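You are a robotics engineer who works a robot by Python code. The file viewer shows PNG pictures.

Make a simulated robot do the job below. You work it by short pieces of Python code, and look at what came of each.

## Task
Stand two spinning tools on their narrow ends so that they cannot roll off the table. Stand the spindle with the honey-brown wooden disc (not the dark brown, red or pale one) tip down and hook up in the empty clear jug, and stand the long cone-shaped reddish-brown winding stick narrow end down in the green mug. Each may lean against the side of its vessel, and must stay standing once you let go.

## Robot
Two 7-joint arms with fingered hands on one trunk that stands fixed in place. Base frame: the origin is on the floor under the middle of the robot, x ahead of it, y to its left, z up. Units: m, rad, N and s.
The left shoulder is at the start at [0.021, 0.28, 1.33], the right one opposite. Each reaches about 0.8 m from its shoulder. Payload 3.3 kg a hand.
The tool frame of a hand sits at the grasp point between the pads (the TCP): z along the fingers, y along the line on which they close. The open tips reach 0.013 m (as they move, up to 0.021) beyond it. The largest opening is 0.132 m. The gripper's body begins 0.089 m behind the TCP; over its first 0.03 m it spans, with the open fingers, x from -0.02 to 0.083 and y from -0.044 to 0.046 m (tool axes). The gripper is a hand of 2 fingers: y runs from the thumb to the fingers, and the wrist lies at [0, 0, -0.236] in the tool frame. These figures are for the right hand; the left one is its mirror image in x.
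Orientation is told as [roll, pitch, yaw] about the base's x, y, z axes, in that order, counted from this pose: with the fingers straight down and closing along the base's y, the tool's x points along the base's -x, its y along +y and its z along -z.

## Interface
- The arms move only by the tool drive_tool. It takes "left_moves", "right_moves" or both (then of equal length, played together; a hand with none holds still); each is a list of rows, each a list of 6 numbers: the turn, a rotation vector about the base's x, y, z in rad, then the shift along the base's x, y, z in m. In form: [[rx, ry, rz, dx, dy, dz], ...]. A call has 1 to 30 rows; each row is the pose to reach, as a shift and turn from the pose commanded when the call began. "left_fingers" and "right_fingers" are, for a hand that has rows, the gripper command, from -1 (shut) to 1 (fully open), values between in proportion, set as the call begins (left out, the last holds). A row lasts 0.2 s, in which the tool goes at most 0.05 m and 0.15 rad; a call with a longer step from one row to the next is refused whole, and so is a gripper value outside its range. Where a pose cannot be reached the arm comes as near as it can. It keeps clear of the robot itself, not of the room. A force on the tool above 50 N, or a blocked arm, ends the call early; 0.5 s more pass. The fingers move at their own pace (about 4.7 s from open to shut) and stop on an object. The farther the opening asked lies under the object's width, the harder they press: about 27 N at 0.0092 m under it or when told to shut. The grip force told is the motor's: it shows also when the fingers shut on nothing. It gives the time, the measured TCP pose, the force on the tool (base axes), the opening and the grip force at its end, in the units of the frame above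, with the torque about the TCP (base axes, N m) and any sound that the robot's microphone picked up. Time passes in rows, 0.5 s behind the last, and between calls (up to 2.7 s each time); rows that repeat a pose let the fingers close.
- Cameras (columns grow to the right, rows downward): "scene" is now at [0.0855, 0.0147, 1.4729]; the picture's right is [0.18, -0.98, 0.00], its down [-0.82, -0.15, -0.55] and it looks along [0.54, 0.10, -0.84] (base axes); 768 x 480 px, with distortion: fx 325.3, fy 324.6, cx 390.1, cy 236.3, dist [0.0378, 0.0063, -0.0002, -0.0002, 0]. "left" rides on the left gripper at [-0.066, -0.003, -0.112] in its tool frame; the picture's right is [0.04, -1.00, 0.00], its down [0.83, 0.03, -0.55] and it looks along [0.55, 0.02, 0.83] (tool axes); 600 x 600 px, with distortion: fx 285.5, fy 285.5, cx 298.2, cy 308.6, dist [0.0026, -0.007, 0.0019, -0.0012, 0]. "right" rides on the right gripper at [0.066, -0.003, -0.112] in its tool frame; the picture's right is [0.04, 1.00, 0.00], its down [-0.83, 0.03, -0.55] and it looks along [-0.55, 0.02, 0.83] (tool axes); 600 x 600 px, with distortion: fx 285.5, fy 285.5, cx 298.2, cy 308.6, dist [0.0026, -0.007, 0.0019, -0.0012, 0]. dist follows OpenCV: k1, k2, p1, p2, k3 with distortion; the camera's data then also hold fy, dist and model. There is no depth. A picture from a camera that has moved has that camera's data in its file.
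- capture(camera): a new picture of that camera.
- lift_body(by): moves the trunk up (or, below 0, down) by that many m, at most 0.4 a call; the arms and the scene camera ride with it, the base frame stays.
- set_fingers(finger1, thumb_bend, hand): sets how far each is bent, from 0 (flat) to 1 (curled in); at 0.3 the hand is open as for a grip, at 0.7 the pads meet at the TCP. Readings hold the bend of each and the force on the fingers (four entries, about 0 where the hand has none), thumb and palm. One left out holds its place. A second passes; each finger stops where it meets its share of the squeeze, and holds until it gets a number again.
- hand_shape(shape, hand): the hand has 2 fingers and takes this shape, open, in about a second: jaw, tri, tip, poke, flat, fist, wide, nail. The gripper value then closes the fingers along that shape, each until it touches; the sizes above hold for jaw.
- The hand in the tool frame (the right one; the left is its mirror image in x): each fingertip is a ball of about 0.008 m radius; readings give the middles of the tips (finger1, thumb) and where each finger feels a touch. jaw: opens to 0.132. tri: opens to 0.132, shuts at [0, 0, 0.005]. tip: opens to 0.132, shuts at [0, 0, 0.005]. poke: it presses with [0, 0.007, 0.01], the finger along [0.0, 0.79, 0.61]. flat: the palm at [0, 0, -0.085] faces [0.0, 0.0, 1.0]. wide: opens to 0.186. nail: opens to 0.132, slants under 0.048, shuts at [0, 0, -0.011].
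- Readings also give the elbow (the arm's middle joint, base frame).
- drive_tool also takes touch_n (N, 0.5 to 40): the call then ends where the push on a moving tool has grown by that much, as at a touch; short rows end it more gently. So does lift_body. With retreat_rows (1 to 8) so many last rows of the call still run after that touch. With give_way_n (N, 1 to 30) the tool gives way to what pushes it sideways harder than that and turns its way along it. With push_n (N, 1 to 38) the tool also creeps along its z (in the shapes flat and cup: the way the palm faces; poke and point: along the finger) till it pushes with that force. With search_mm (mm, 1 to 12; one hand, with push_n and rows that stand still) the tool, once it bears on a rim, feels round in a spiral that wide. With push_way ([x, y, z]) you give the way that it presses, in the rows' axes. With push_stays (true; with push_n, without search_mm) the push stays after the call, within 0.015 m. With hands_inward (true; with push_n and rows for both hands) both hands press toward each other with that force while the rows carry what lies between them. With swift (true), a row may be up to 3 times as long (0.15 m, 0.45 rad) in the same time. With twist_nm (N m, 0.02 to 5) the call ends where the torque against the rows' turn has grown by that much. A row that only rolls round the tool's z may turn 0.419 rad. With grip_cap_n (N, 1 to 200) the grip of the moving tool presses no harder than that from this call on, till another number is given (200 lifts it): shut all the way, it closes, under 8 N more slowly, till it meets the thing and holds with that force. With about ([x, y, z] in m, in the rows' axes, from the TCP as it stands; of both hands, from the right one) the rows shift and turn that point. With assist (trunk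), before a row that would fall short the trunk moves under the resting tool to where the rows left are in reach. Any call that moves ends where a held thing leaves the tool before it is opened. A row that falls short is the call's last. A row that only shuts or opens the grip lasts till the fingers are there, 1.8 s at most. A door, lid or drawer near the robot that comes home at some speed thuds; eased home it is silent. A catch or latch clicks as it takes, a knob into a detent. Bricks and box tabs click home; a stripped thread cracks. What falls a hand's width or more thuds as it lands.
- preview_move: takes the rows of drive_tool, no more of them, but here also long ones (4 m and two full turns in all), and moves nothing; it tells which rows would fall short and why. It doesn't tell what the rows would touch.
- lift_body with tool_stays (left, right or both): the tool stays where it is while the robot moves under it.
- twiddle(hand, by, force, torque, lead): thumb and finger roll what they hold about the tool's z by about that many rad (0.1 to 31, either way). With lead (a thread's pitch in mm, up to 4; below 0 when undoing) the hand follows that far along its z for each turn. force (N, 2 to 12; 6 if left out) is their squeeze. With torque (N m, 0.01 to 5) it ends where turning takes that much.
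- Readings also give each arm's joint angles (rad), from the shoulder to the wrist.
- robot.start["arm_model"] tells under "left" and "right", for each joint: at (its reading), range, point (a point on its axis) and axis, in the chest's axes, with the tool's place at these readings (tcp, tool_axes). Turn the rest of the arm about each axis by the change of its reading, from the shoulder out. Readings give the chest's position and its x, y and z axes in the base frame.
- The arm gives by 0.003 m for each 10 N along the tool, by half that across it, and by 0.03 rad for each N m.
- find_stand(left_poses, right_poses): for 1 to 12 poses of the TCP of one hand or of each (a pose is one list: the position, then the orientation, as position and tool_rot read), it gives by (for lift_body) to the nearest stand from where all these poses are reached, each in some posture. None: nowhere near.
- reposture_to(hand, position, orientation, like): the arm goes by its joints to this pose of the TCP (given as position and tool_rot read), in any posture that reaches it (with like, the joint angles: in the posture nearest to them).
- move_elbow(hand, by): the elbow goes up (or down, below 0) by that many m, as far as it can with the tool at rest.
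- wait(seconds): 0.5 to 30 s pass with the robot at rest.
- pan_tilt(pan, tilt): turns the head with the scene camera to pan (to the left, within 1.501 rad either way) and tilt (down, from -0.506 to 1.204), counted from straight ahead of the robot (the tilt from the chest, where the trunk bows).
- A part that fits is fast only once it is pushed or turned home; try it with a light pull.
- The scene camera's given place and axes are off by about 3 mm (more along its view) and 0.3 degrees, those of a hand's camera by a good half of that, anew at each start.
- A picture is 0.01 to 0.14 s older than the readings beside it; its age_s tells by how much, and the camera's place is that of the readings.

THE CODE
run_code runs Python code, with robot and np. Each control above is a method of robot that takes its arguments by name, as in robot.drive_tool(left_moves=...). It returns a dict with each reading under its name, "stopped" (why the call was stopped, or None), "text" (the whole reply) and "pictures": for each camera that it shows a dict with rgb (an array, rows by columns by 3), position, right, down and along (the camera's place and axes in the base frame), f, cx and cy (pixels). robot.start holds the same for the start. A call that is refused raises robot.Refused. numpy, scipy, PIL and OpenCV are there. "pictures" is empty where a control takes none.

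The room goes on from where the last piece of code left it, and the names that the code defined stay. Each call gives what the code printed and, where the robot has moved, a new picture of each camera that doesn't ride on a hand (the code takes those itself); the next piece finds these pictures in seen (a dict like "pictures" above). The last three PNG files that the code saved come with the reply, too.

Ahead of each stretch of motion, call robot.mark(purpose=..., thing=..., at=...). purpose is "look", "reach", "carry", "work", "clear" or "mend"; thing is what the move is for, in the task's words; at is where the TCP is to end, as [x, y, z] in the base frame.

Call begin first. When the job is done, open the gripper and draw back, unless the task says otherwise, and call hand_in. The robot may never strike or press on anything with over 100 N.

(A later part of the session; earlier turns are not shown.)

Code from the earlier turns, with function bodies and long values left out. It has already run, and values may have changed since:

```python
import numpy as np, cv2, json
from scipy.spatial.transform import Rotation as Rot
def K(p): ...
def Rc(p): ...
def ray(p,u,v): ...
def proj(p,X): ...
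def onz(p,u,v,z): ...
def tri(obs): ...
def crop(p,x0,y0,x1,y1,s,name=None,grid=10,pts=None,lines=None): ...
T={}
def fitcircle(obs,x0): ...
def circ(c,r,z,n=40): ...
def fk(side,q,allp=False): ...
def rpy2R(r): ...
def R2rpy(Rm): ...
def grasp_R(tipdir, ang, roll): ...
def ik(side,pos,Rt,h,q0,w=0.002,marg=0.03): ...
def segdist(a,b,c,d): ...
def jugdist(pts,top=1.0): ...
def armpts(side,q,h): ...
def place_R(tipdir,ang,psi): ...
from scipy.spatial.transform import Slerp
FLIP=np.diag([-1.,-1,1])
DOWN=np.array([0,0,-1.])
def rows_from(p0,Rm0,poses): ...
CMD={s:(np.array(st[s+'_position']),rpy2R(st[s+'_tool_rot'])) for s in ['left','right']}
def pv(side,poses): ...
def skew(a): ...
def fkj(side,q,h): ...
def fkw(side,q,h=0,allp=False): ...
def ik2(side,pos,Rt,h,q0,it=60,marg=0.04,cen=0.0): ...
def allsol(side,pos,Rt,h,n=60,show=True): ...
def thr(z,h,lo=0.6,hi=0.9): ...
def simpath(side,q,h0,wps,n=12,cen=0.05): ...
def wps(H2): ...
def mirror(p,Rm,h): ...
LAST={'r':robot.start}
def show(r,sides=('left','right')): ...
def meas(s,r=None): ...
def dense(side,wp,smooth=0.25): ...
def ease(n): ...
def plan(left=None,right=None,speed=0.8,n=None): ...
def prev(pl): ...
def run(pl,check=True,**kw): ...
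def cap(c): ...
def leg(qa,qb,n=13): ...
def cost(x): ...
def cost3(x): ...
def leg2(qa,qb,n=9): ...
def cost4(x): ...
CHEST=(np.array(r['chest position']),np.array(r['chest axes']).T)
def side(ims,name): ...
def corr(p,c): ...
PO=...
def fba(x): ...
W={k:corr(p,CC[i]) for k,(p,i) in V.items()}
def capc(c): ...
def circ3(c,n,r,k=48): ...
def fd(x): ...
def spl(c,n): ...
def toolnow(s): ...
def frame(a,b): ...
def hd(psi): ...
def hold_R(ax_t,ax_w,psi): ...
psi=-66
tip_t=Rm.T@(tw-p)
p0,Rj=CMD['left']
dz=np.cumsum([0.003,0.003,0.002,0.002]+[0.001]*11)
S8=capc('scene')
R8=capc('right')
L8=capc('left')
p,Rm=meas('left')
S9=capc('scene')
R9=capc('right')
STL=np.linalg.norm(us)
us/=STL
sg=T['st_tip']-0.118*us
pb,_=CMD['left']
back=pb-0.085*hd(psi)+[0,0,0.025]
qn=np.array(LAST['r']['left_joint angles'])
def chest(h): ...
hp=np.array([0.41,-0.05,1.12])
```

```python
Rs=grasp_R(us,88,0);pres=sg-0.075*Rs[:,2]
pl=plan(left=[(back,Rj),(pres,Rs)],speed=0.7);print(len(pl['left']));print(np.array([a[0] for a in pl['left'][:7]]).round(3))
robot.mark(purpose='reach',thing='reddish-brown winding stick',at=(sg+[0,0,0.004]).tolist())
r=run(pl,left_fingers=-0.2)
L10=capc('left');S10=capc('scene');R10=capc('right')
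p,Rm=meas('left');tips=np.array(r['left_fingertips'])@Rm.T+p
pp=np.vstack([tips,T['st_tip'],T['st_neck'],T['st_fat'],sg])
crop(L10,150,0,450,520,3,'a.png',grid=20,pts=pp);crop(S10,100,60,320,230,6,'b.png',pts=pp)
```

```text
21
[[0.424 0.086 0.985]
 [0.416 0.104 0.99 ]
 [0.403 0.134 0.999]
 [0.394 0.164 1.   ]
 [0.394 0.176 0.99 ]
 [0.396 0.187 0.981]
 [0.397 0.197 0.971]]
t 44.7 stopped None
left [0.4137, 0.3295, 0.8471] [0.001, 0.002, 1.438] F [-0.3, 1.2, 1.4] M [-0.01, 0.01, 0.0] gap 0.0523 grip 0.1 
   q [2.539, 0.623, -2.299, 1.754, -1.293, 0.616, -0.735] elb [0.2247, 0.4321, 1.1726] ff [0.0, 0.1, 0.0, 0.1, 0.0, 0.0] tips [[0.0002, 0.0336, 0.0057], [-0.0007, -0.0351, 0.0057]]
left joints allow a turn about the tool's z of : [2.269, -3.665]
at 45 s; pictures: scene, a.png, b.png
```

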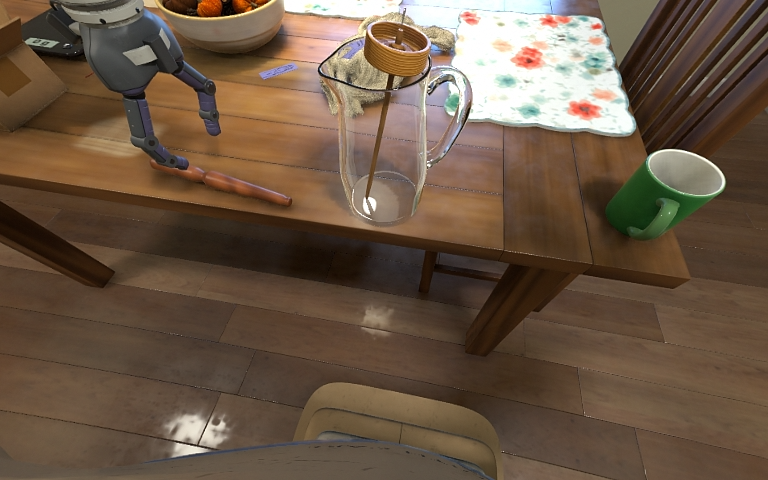

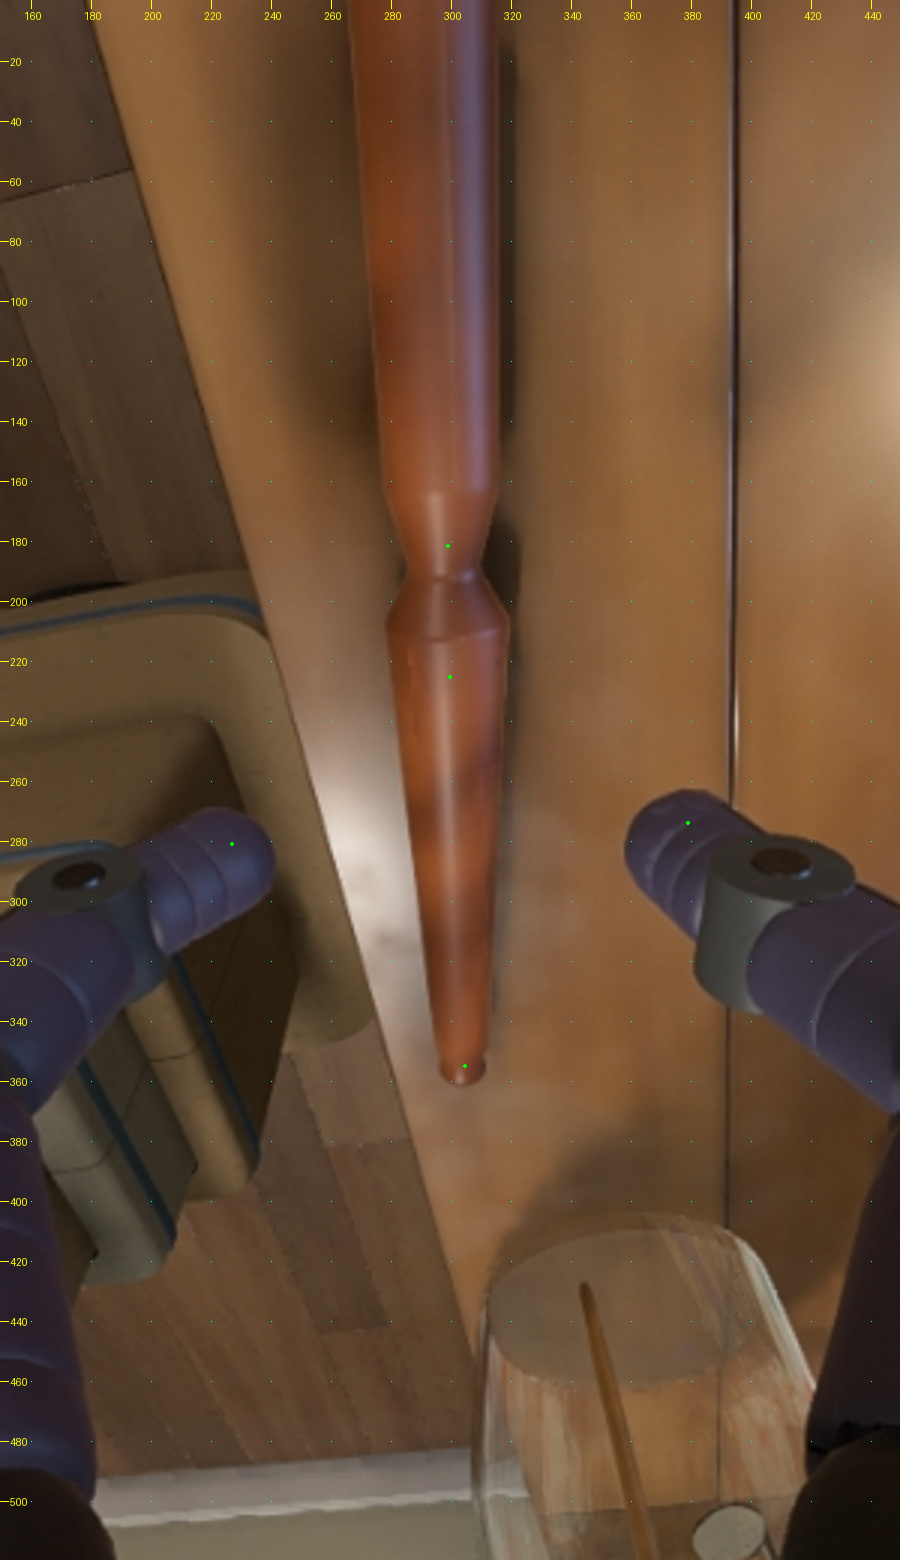

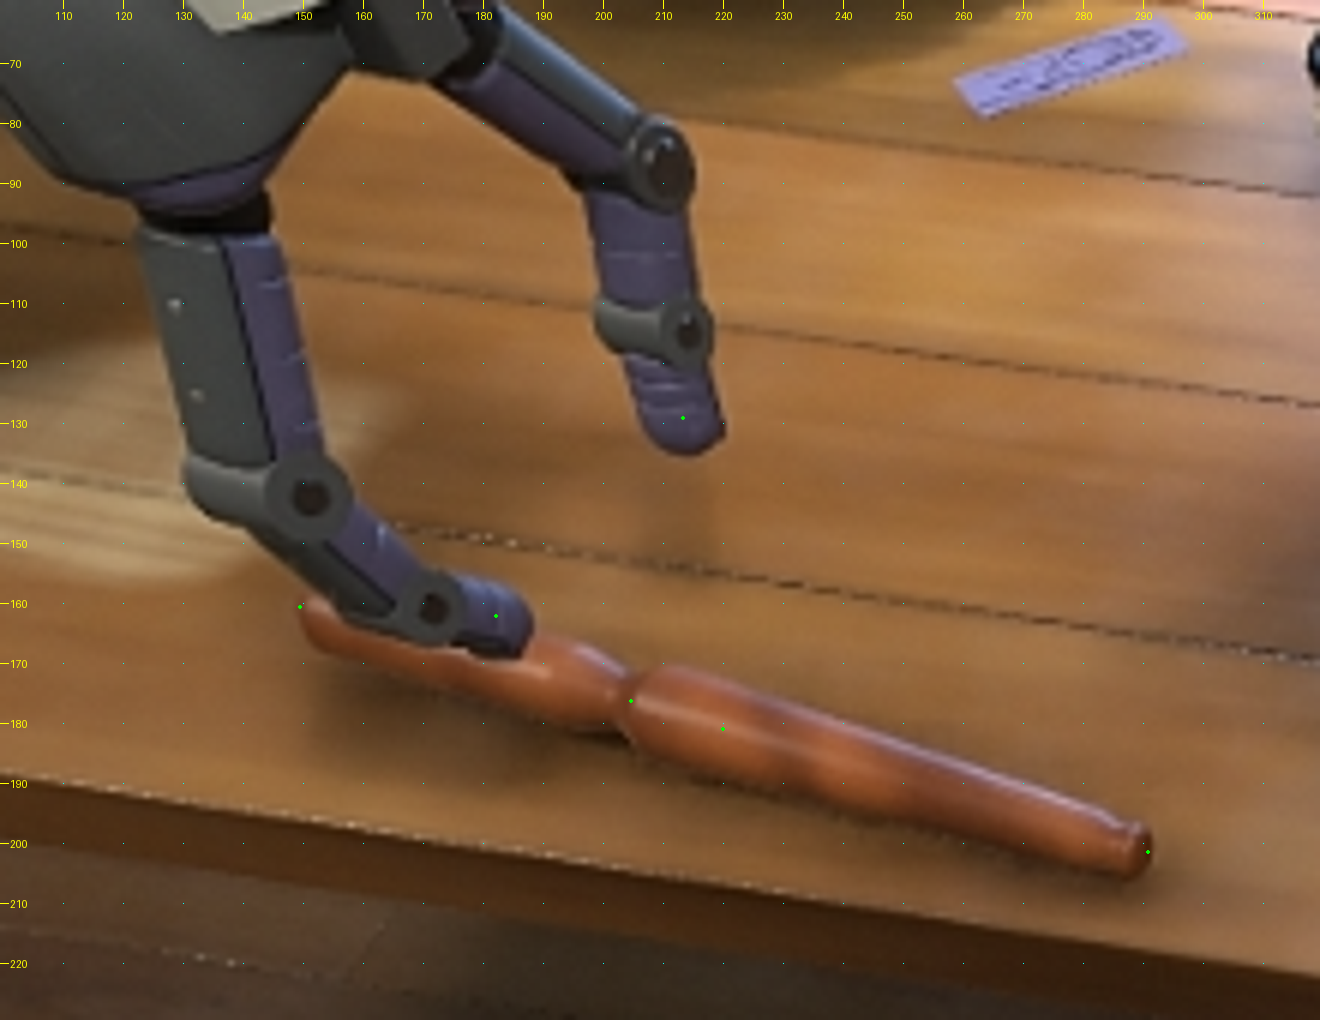

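```python
for k,uv in (('st_neck',(298,188.5)),('st_tip',(303.7,357))):
    X,e=tri([(W[a],b,c) for a,b,c in PO[k]]+[(L10,*uv)]);print(k,X.round(4),e);T[k]=X
a,b=onz(L10,280,225,0.772),onz(L10,318,225,0.772);print('width',np.linalg.norm(a-b),(a+b)/2)
us=T['st_tip']-T['st_fat'];STL=np.linalg.norm(us);us/=STL;sg=T['st_tip']-0.120*us;print(sg)
gs=np.r_[sg[:2],0.7765]+0.001*Rs[:,1]
r=run(plan(left=[(gs+[0,0,0.008],Rs)],speed=0.35),left_fingers=-0.38)
r=run({'left':[(gs+[0,0,d],Rs) for d in (0.005,0.0025,0.001,0)]},touch_n=2.5)
L11=capc('left');S11=capc('scene');R11=capc('right')
p,Rm=meas('left');tips=np.array(r['left_fingertips'])@Rm.T+p
pp=np.vstack([tips,T['st_tip'],T['st_neck'],T['st_fat'],sg])
side([crop(L11,180,130,420,480,3,grid=20,pts=pp),crop(R11,340,90,440,190,8,pts=pp).rotate(180)],'a.png');crop(S11,140,120,300,220,8,'b.png',pts=pp)
```

```text
st_neck [0.4171 0.3564 0.7745] [[-0.4, -0.1], [0.7, 0.7], [-0.2, -0.5], [0.9, -0.9], [0.0, -3.2]]
st_tip [0.3977 0.2145 0.7689] [[0.0, 0.2], [0.3, 0.2], [-0.0, -0.2], [-0.1, -0.6], [0.5, -0.6]]
width 0.024714806854065803 [0.41341287 0.33201531 0.772     ]
[0.41366625 0.33339438 0.77254246]
t 46.3 stopped None
left [0.4125, 0.3311, 0.7846] [0.0, 0.003, 1.438] F [0.1, -0.1, -0.9] M [0.03, -0.01, -0.04] gap 0.0397 grip 0.1 
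   q [2.398, 0.679, -2.297, 1.829, -1.201, 0.452, -0.667] elb [0.2399, 0.4462, 1.1388] ff [0.0, 0.0, 0.0, 0.0, 0.0, 0.0] tips [[0.0001, 0.0278, 0.0053], [-0.0006, -0.0277, 0.005]]
left joints allow a turn about the tool's z of : [2.269, -3.665]
t 47.6 stopped None
left [0.4117, 0.3318, 0.7777] [0.0, 0.003, 1.438] F [0.6, 0.0, 0.1] M [0.02, -0.01, -0.02] gap 0.0397 grip 0.0 
   q [2.377, 0.682, -2.299, 1.831, -1.189, 0.433, -0.663] elb [0.2418, 0.4441, 1.1355] ff [0.0, 0.0, 0.0, 0.0, 0.0, 0.0] tips [[0.0001, 0.0278, 0.0053], [-0.0006, -0.0277, 0.005]]
left joints allow a turn about the tool's z of : [2.269, -3.665]
at 48 s; pictures: scene, a.png, b.png
```

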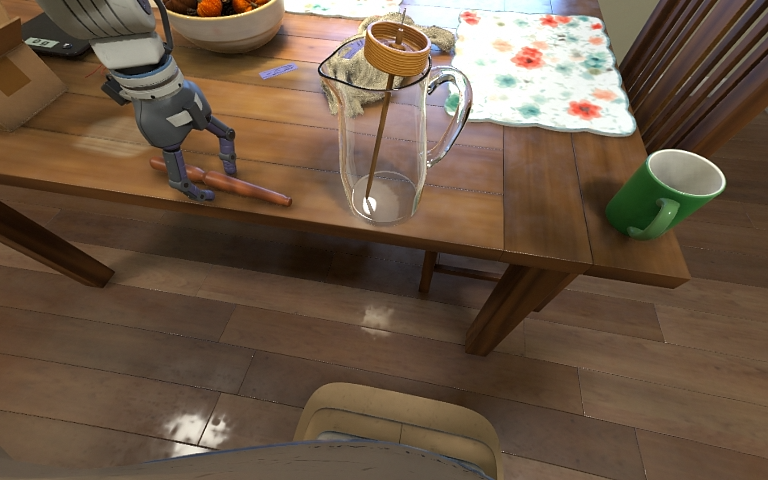

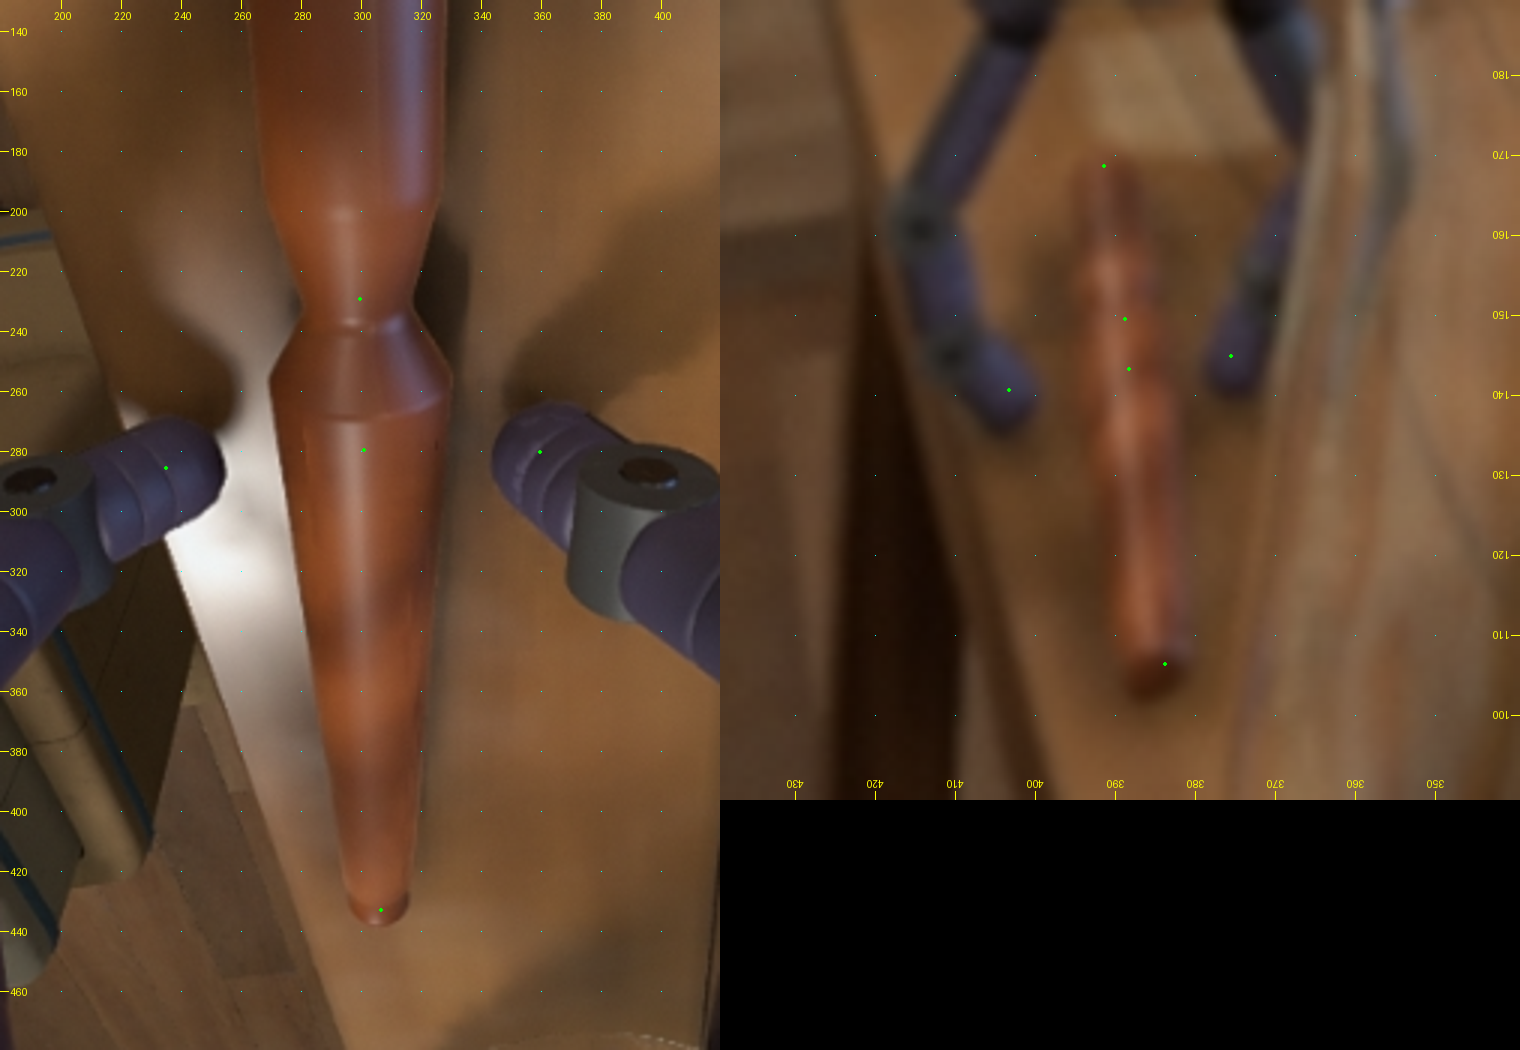

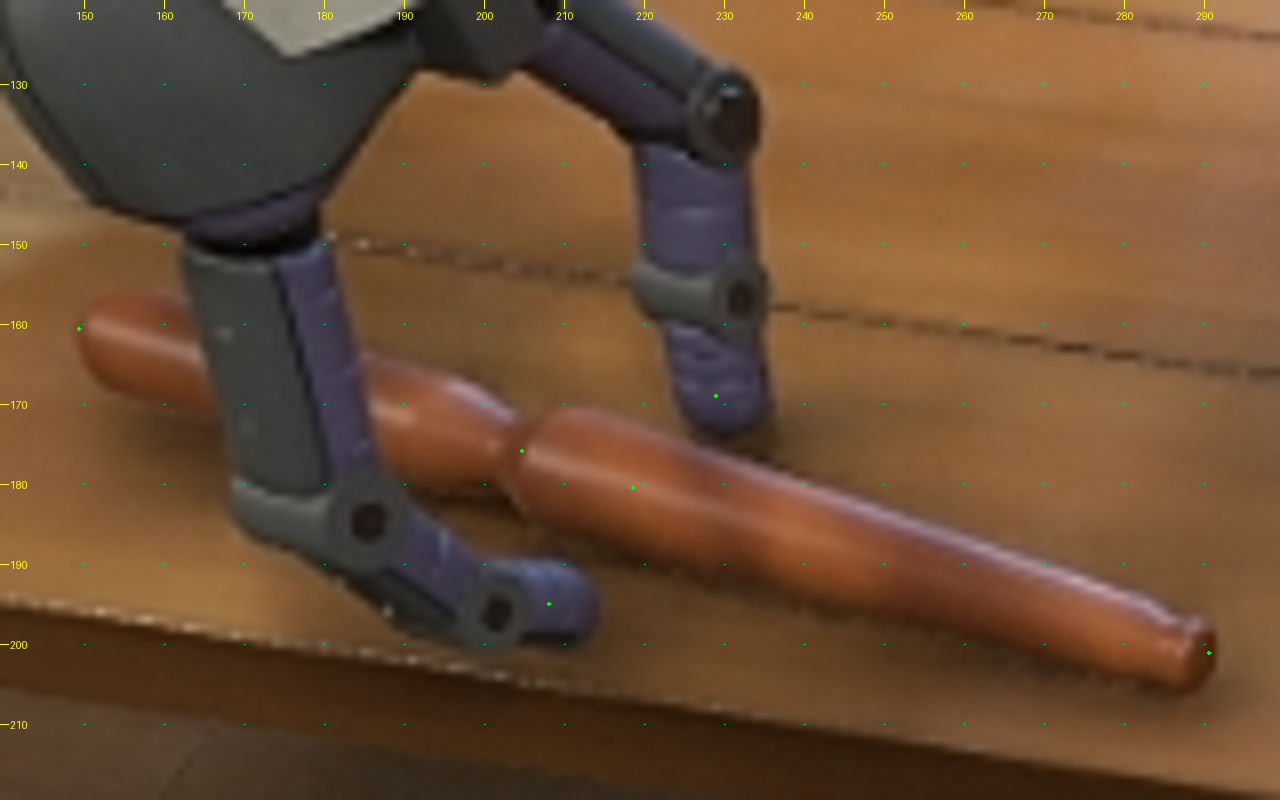

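```python
gs2=gs-[0,0,0.0012]
r=run({'left':[(gs2,Rs)]*10},left_fingers=-1,grip_cap_n=20)
if r['left_finger_force']<12: r=robot.wait(seconds=0.8);show(r,('left',))
L12=capc('left');S12=capc('scene')
p,Rm=meas('left');tips=np.array(r['left_fingertips'])@Rm.T+p
pp=np.vstack([tips,T['st_tip'],T['st_neck'],T['st_fat'],sg])
side([crop(L12,180,130,420,480,3,grid=20,pts=pp),crop(S12,140,120,300,220,6,pts=pp)],'a.png')
```

```text
t 49.7 stopped None
left [0.4131, 0.3309, 0.7771] [0.0, 0.003, 1.438] F [-0.6, -0.1, -0.4] M [-0.03, 0.01, 0.01] gap 0.0203 grip 20.5 
   q [2.375, 0.682, -2.299, 1.833, -1.187, 0.429, -0.661] elb [0.2412, 0.4466, 1.1346] ff [18.4, 0.0, 0.1, 0.1, 18.7, 0.0] tips [[0.0003, 0.0166, 0.0049], [-0.0005, -0.0183, 0.004]]
left_mean force : [-0.07, 0.12, -0.07]
left_touch : [[-0.0006, 0.011, 0.0043], [-0.0001, -0.0126, 0.0031]]
right_mean force : [-0.08, -0.09, -0.2]
left joints allow a turn about the tool's z of : [2.269, -3.665]
at 50 s; pictures: scene, a.png
```

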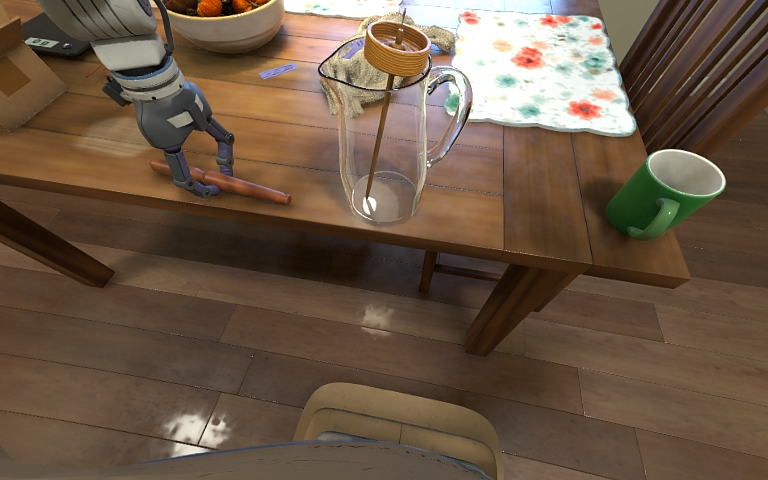

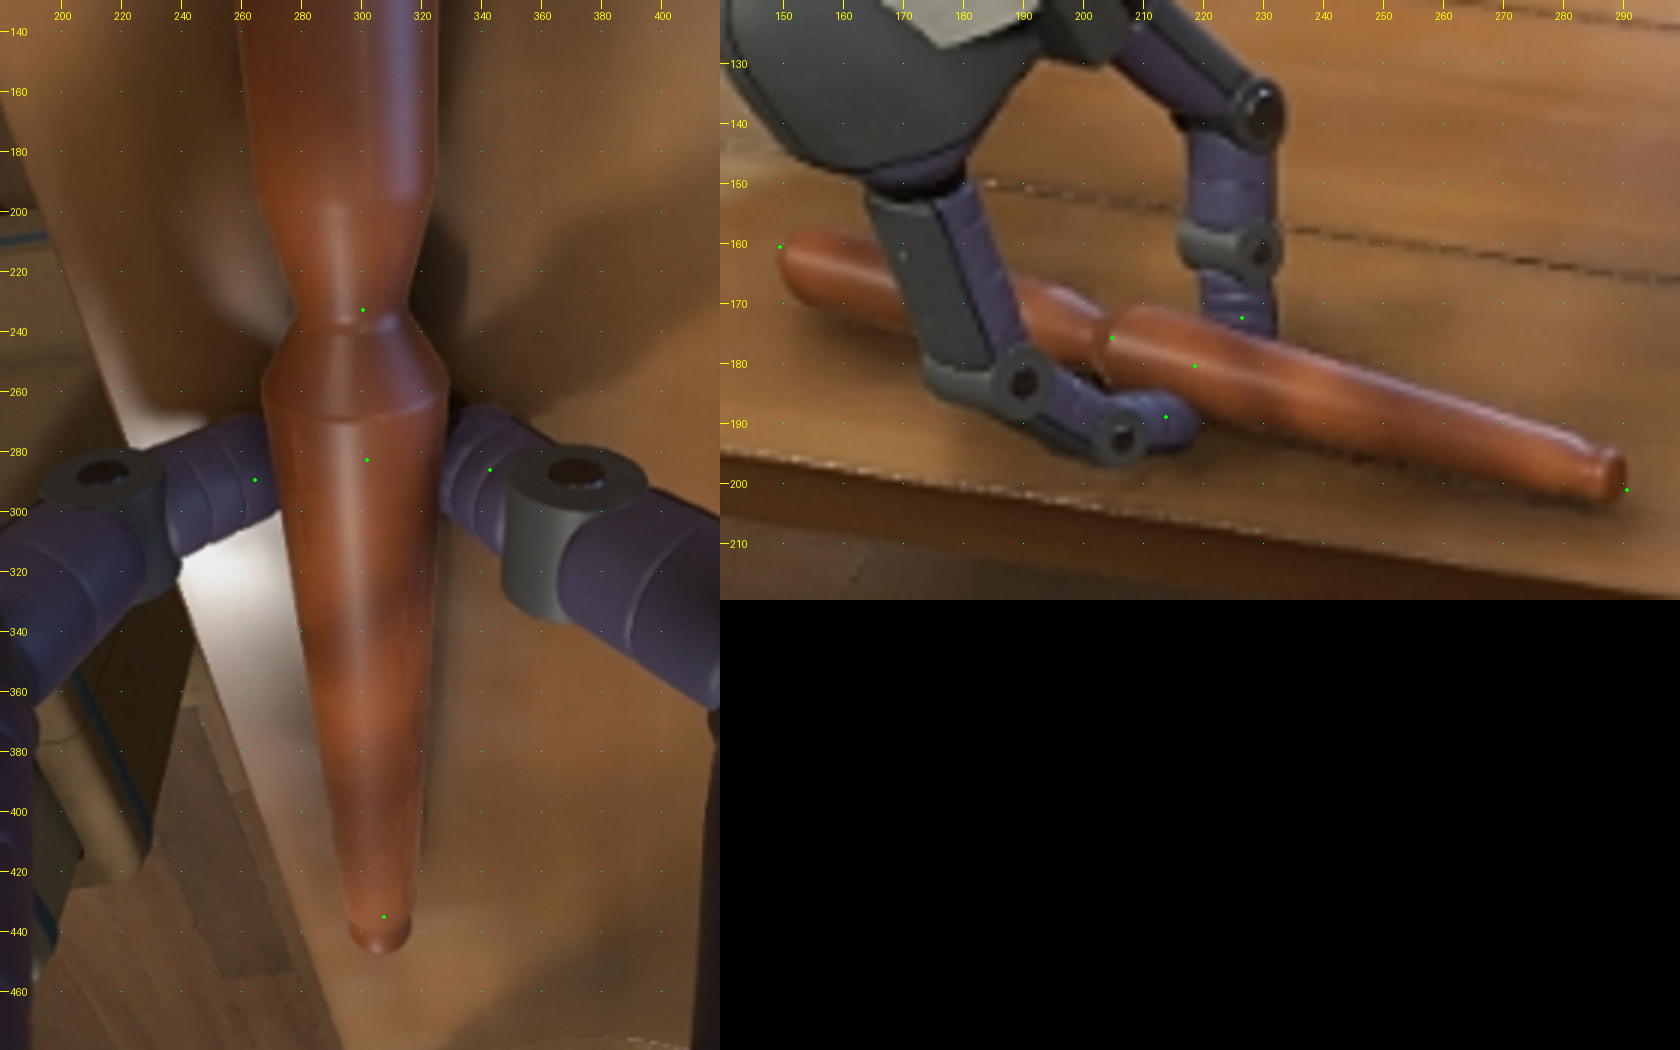

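```python
p,Rm=meas('left')
tw,e=tri([(S12,290,198.8),(L12,306,441)]);print(tw,e)
c_t=np.array([0,-0.0008,0.0035]);stip_t=Rm.T@(tw-p);sa_t=c_t-stip_t;print(stip_t,np.linalg.norm(sa_t));sa_t/=np.linalg.norm(sa_t)
UP=np.array([0,0,1.])
Rh=hold_R(sa_t,UP,-65);hp=np.array([0.405,-0.055,1.14])
sl=Slerp([0,1],Rot.from_matrix([Rs,Rh]))
hg=hp+Rh@(stip_t+0.197*sa_t);Rr=place_R(DOWN,60,60);print('handle point',hg)
w=[(gs2+[0,0,0.07],Rs),(np.array([0.41,0.27,1.16]),sl(0.62).as_matrix()),(np.array([0.385,0.07,1.18]),sl(0.92).as_matrix()),(hp,Rh)]
pl=plan(left=w,right=[(hg-0.075*Rr[:,2],Rr)],speed=0.9);print(len(pl['left']))
cl=[]
for p_,R_ in pl['left']:
    st_=np.array([p_+R_@(stip_t+a*sa_t) for a in np.linspace(0,0.24,9)]);hb=np.array([p_-a*R_[:,2] for a in np.linspace(0,0.24,9)]+[p_+R_@[-0.06,0,-0.11]])
    cl.append((jugdist(st_,1.02),jugdist(hb,1.02)-0.055))
print(np.round(cl,3).T)
if len(pl['left'])<=30: print(prev(pl))
```

```text
[0.39738016 0.21473279 0.77353495] [[-0.3, 0.5], [1.1, 0.6]]
[0.1172146  0.00020016 0.00391671] 0.11721961058040302
handle point [ 0.40575414 -0.05851016  1.21977477]
26
[[0.087 0.087 0.087 0.088 0.09  0.093 0.097 0.101 0.105 0.109 0.112 0.115 0.117 0.121 0.126 0.12  0.101 0.082 0.065 0.053 0.047 0.043 0.042 0.062 0.081 0.088]
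 [0.143 0.143 0.141 0.137 0.132 0.127 0.122 0.117 0.112 0.108 0.105 0.107 0.112 0.121 0.132 0.131 0.117 0.106 0.1   0.099 0.102 0.1   0.09  0.079 0.072 0.07 ]]
every row is in reach
left fingertips at the last pose, as now bent (base frame): [[0.423, -0.054, 1.14], [0.391, -0.068, 1.141]]
right fingertips at the last pose, as now bent (base frame): [[0.312, -0.076, 1.253], [0.44, -0.15, 1.253]]
at 50 s; pictures: scene
```

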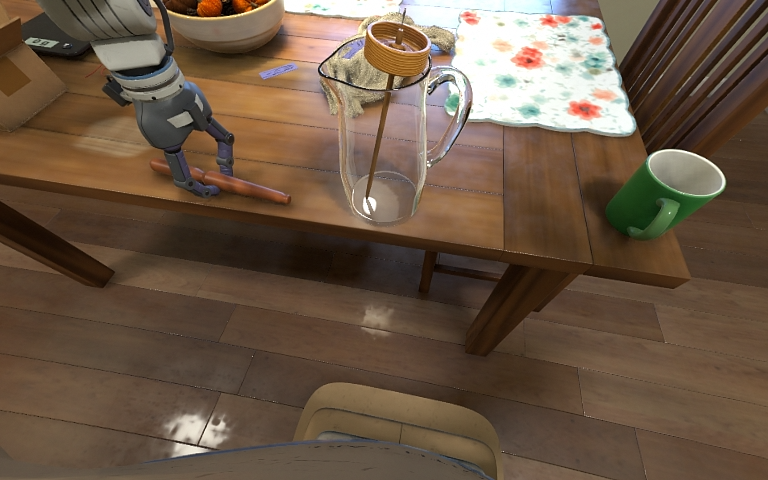

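```python
robot.mark(purpose='carry',thing='reddish-brown winding stick (to the right hand)',at=hp.tolist())
r=run(pl,right_fingers=-0.25)
L13=capc('left');R13=capc('right');S13=capc('scene')
p,Rm=meas('left');axl=np.array([p+Rm@(stip_t+a*sa_t) for a in (0,0.143,0.197,0.24)]);print(axl)
pr,Rmr=meas('right');tr=np.array(r['right_fingertips'])@Rmr.T+pr;tl=np.array(r['left_fingertips'])@Rm.T+p
pp=np.vstack([axl,tr,tl])
crop(L13,100,0,500,560,2,'a.png',grid=20,pts=pp);crop(R13,150,0,450,380,3,'b.png',grid=20,pts=pp)
```

```text
t 52.0 stopped stopped in row 9 (left hand): the held thing left the tool; the commanded pose is now the measured one
left [0.4124, 0.3044, 0.9841] [-0.456, -0.265, 0.976] F [0.1, 0.0, -0.1] M [0.0, 0.01, -0.01] gap 0.0 grip 5.4 
   q [2.951, 0.815, -2.103, 2.108, -1.295, 0.449, -0.981] elb [0.126, 0.4764, 1.2022] ff [0.1, 0.0, 0.0, 0.0, 0.0, 0.0] tips [[0.0001, 0.0038, 0.0048], [0.0004, -0.0057, 0.0037]]
right [0.3499, -0.1606, 1.139] [0.005, -1.048, 1.047] F [-0.4, 0.7, -0.7] M [0.02, 0.03, -0.03] gap 0.0488 grip 0.1 
   q [2.382, 0.998, -0.991, 2.014, -1.251, 0.606, 0.597] elb [0.1737, -0.5137, 1.1207] ff [0.0, 0.0, 0.0, 0.1, 0.0, 0.0] tips [[-0.0002, 0.0316, 0.0047], [0.0004, -0.0341, 0.0054]]
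left joints allow a turn about the tool's z of : [1.92, -4.014]
right joints allow a turn about the tool's z of : [2.443, -3.665]
stopped in row 9 (left hand) : the held thing left the tool; the commanded pose is now the measured one
[[0.35082141 0.2106207  0.9499216 ]
 [0.42872572 0.32421892 0.98833204]
 [0.45814413 0.36711615 1.00283668]
 [0.4815699  0.40127506 1.01438667]]
at 52 s; pictures: scene, a.png, b.png
```

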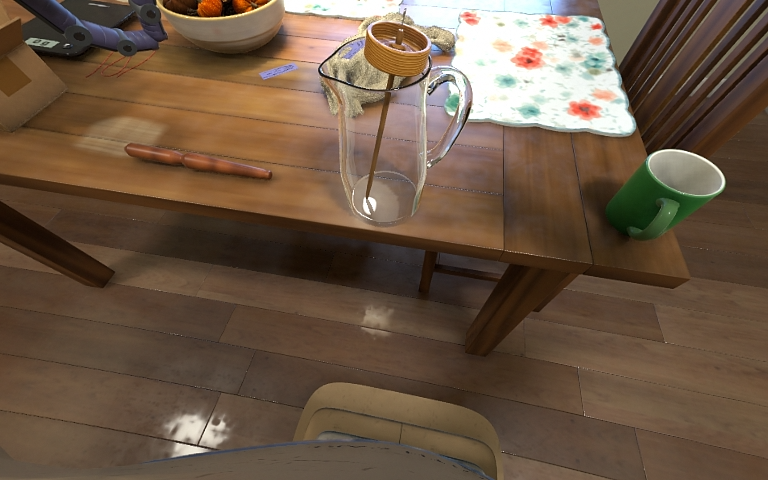

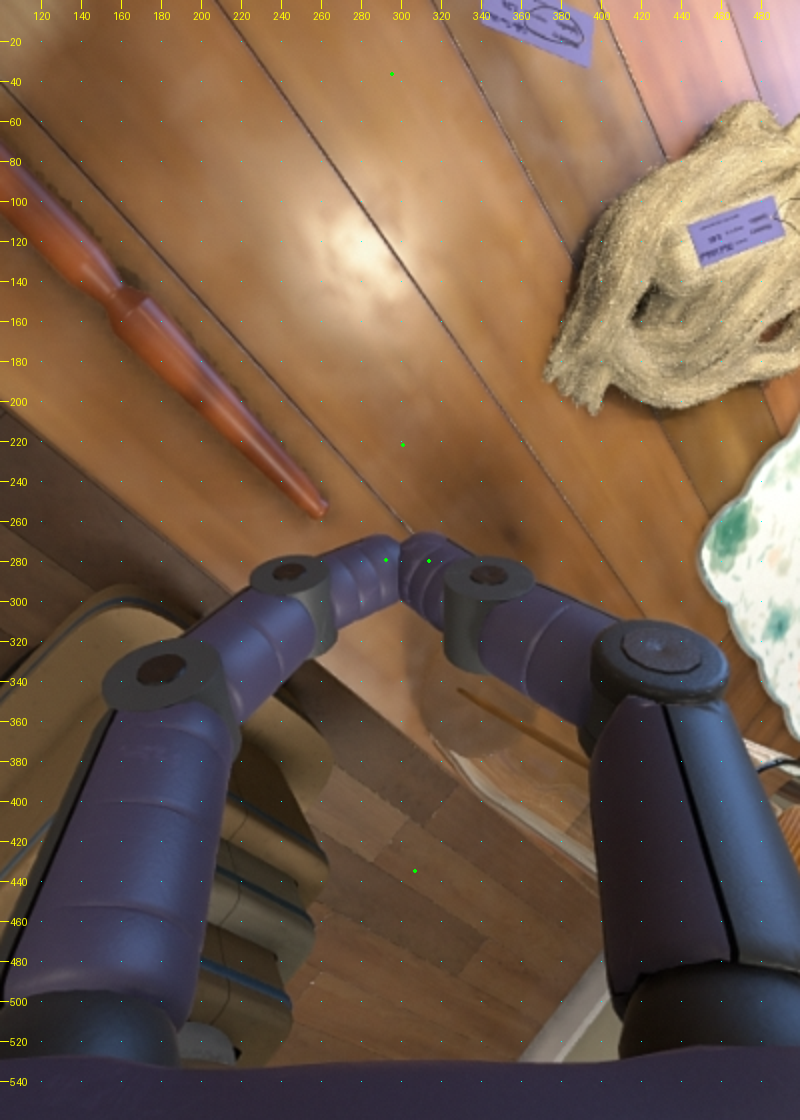

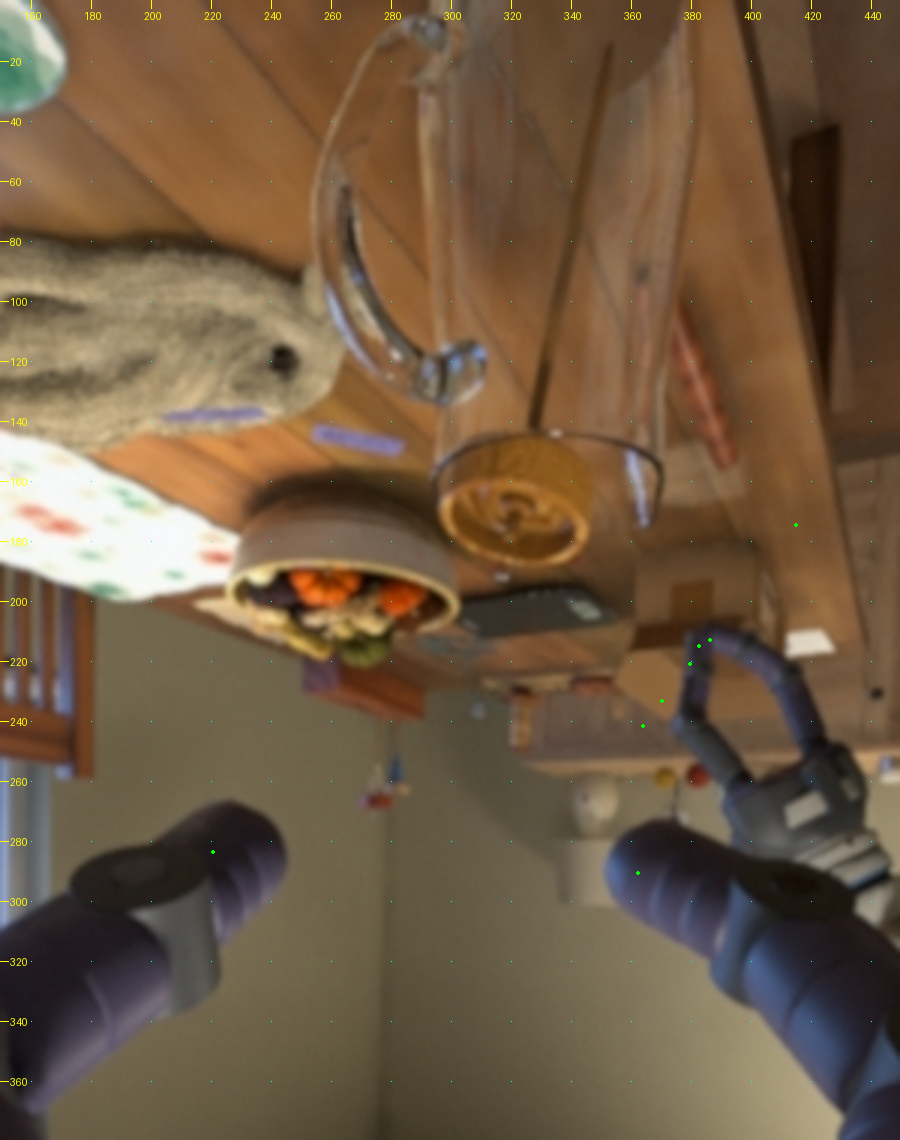

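```python
print(r['text'][:300]); print([l for l in r['text'].split('\n') if 'ound' in l or 'hear' in l])
L14=capc('left');R14=capc('right');S14=capc('scene')
side([crop(S13,110,125,290,195,5),crop(S14,110,125,290,195,5)],'a.png')
crop(L14,20,0,300,280,5,'b.png',grid=10)
crop(S14,110,125,290,195,9,'c.png')
```

```text
clock: 52.0
left_position: [0.4124, 0.3044, 0.9841]
left_tool_rot: [-0.456, -0.265, 0.976]
left_force: [0.1, 0.0, -0.1]
left_wrist_torque: [0.0, 0.01, -0.01]
left_finger_gap: 0.0
left_finger_force: 5.4
left_shape: jaw
left_bend: [0.72, 0.7]
left_finger forces: [0.1, 0.0, 0.0, 0.0, 0.0, 0.0]
left_fin
[]
at 52 s; pictures: a.png, b.png, c.png
```

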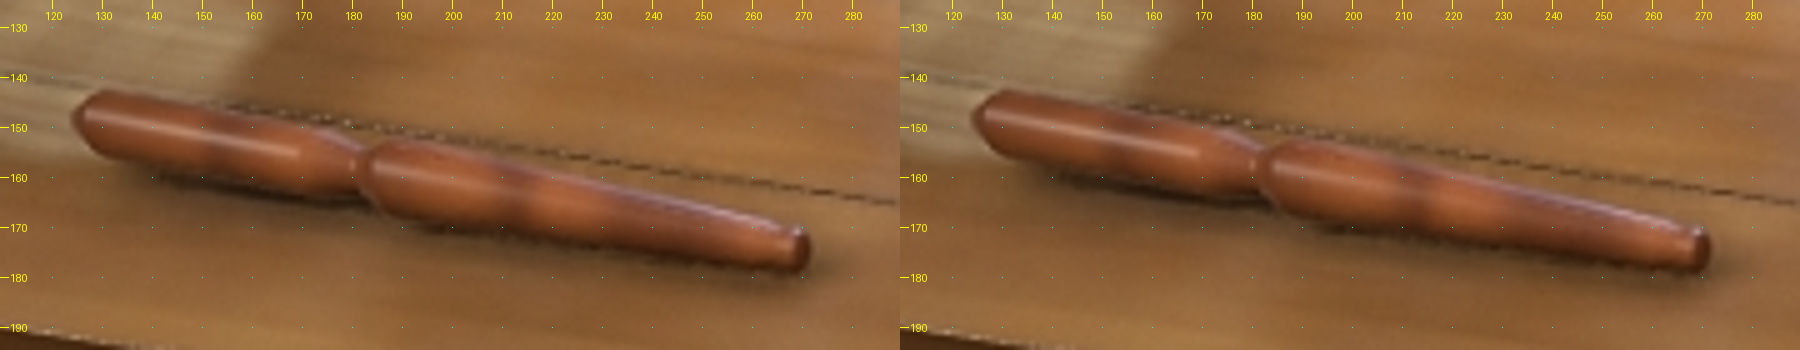

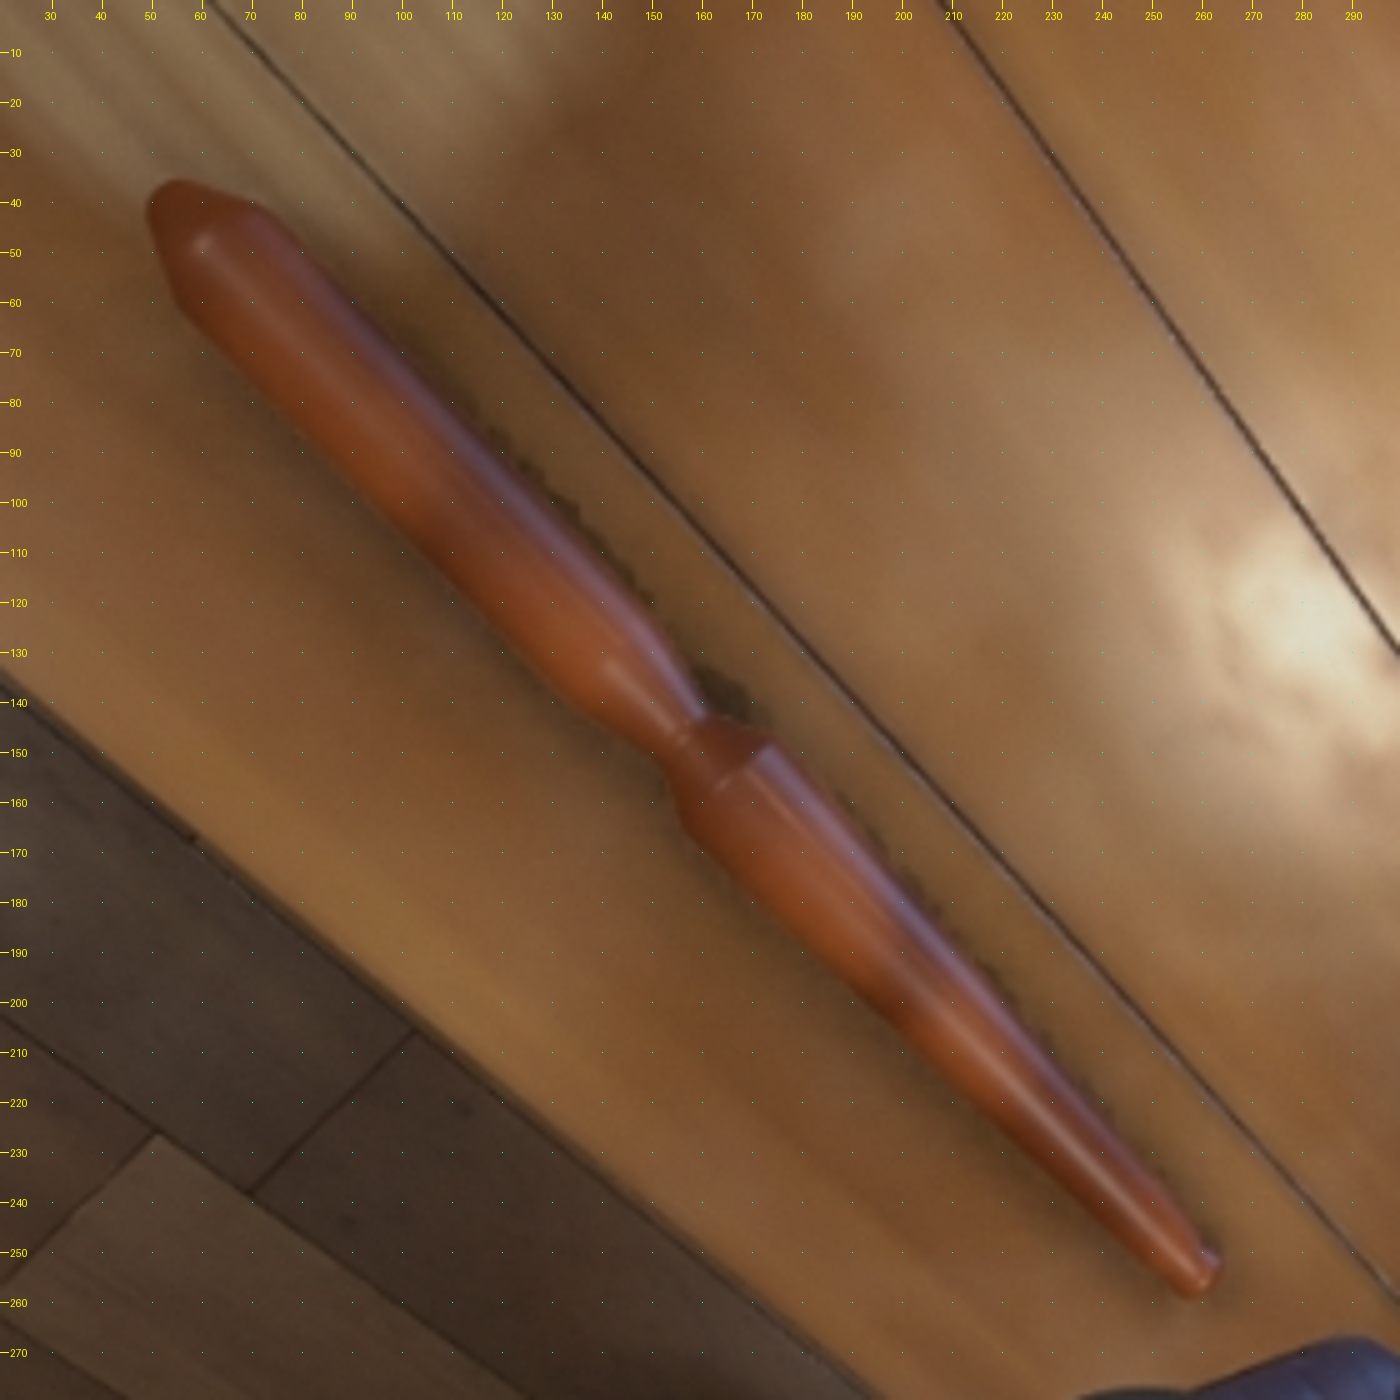

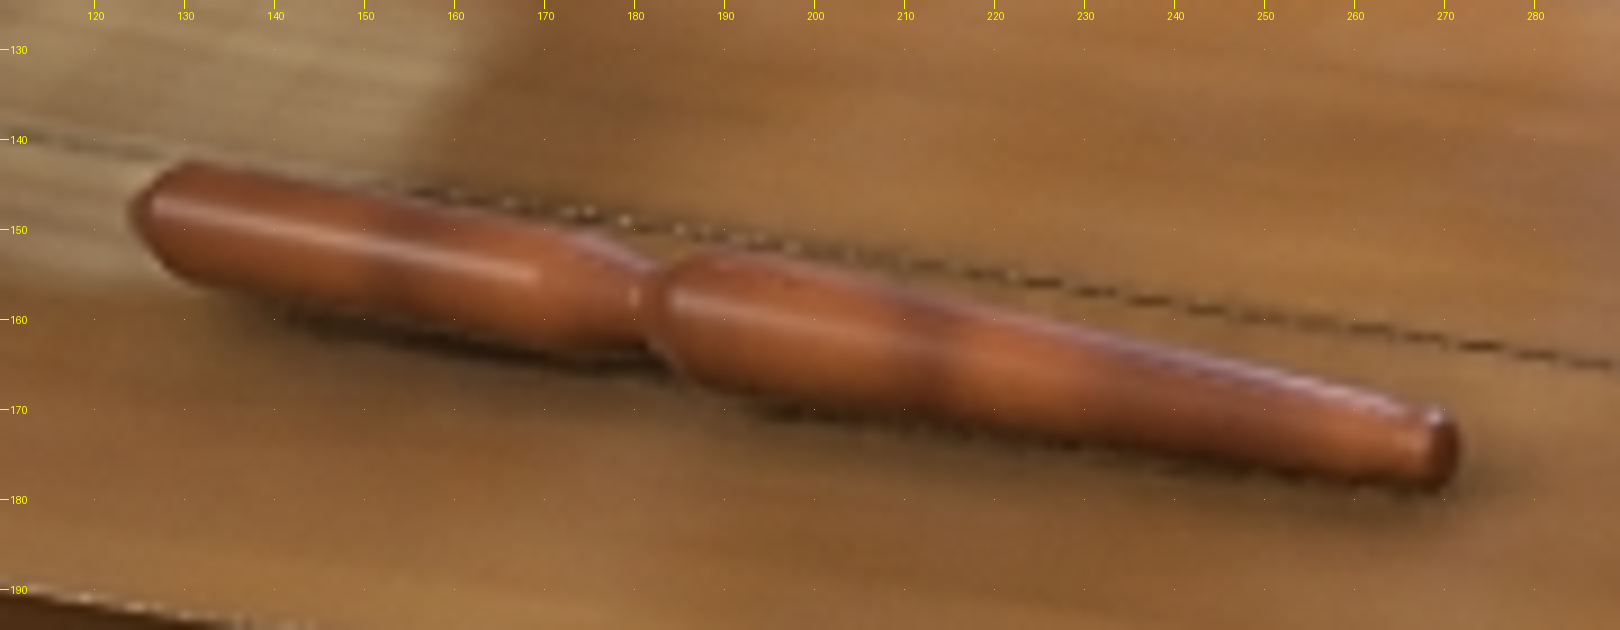

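```python
for k,a,b in (('st_fat',(124,147.7),(51,37.5)),('st_neck',(182,157.5),(156.5,147)),('st_tip',(270.7,175),(261,256))):
    X,e=tri([(S14,*a),(L14,*b)]);print(k,X.round(4),e);T[k]=X
us=T['st_tip']-T['st_fat'];print(np.linalg.norm(us));us/=np.linalg.norm(us);print(us,np.linalg.norm(T['st_tip']-T['st_neck']))
uh=np.r_[us[:2],0];uh/=np.linalg.norm(uh);Rs=grasp_R(uh,90,0)
gs=np.r_[T['st_neck'][:2],0.7775]-0.001*uh
robot.mark(purpose='mend',thing='reddish-brown winding stick',at=gs.tolist())
r=run(plan(left=[(gs+[0,0,0.07],Rs),(gs+[0,0,0.022],Rs)],speed=0.55),left_fingers=-0.42)
L15=capc('left');S15=capc('scene')
p,Rm=meas('left');tips=np.array(r['left_fingertips'])@Rm.T+p
pp=np.vstack([tips,T['st_tip'],T['st_neck'],T['st_fat']])
side([crop(L15,180,130,420,480,3,grid=20,pts=pp),crop(S15,120,100,280,200,6,pts=pp)],'a.png')
```

```text
st_fat [0.4446 0.5009 0.7806] [[0.1, -0.0], [-0.2, -0.0]]
st_neck [0.4433 0.4059 0.7788] [[-0.1, 0.0], [0.2, 0.0]]
st_tip [0.4427 0.2641 0.7683] [[-0.1, 0.1], [0.2, -0.0]]
0.23715187376964414
[-0.00799523 -0.99862397 -0.05182901] 0.14222158613252217
t 55.2 stopped None
left [0.444, 0.4073, 0.8003] [-0.002, -0.001, 1.564] F [-0.5, -0.2, -0.6] M [0.02, 0.0, 0.0] gap 0.0375 grip 0.2 
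   q [2.395, 0.716, -2.386, 1.527, -1.285, 0.518, -0.906] elb [0.236, 0.4573, 1.1326] ff [0.0, 0.0, 0.0, 0.1, 0.1, 0.1] tips [[-0.0004, 0.0288, 0.0064], [0.0, -0.0277, 0.005]]
left joints allow a turn about the tool's z of : [2.094, -3.84]
at 55 s; pictures: scene, a.png
```

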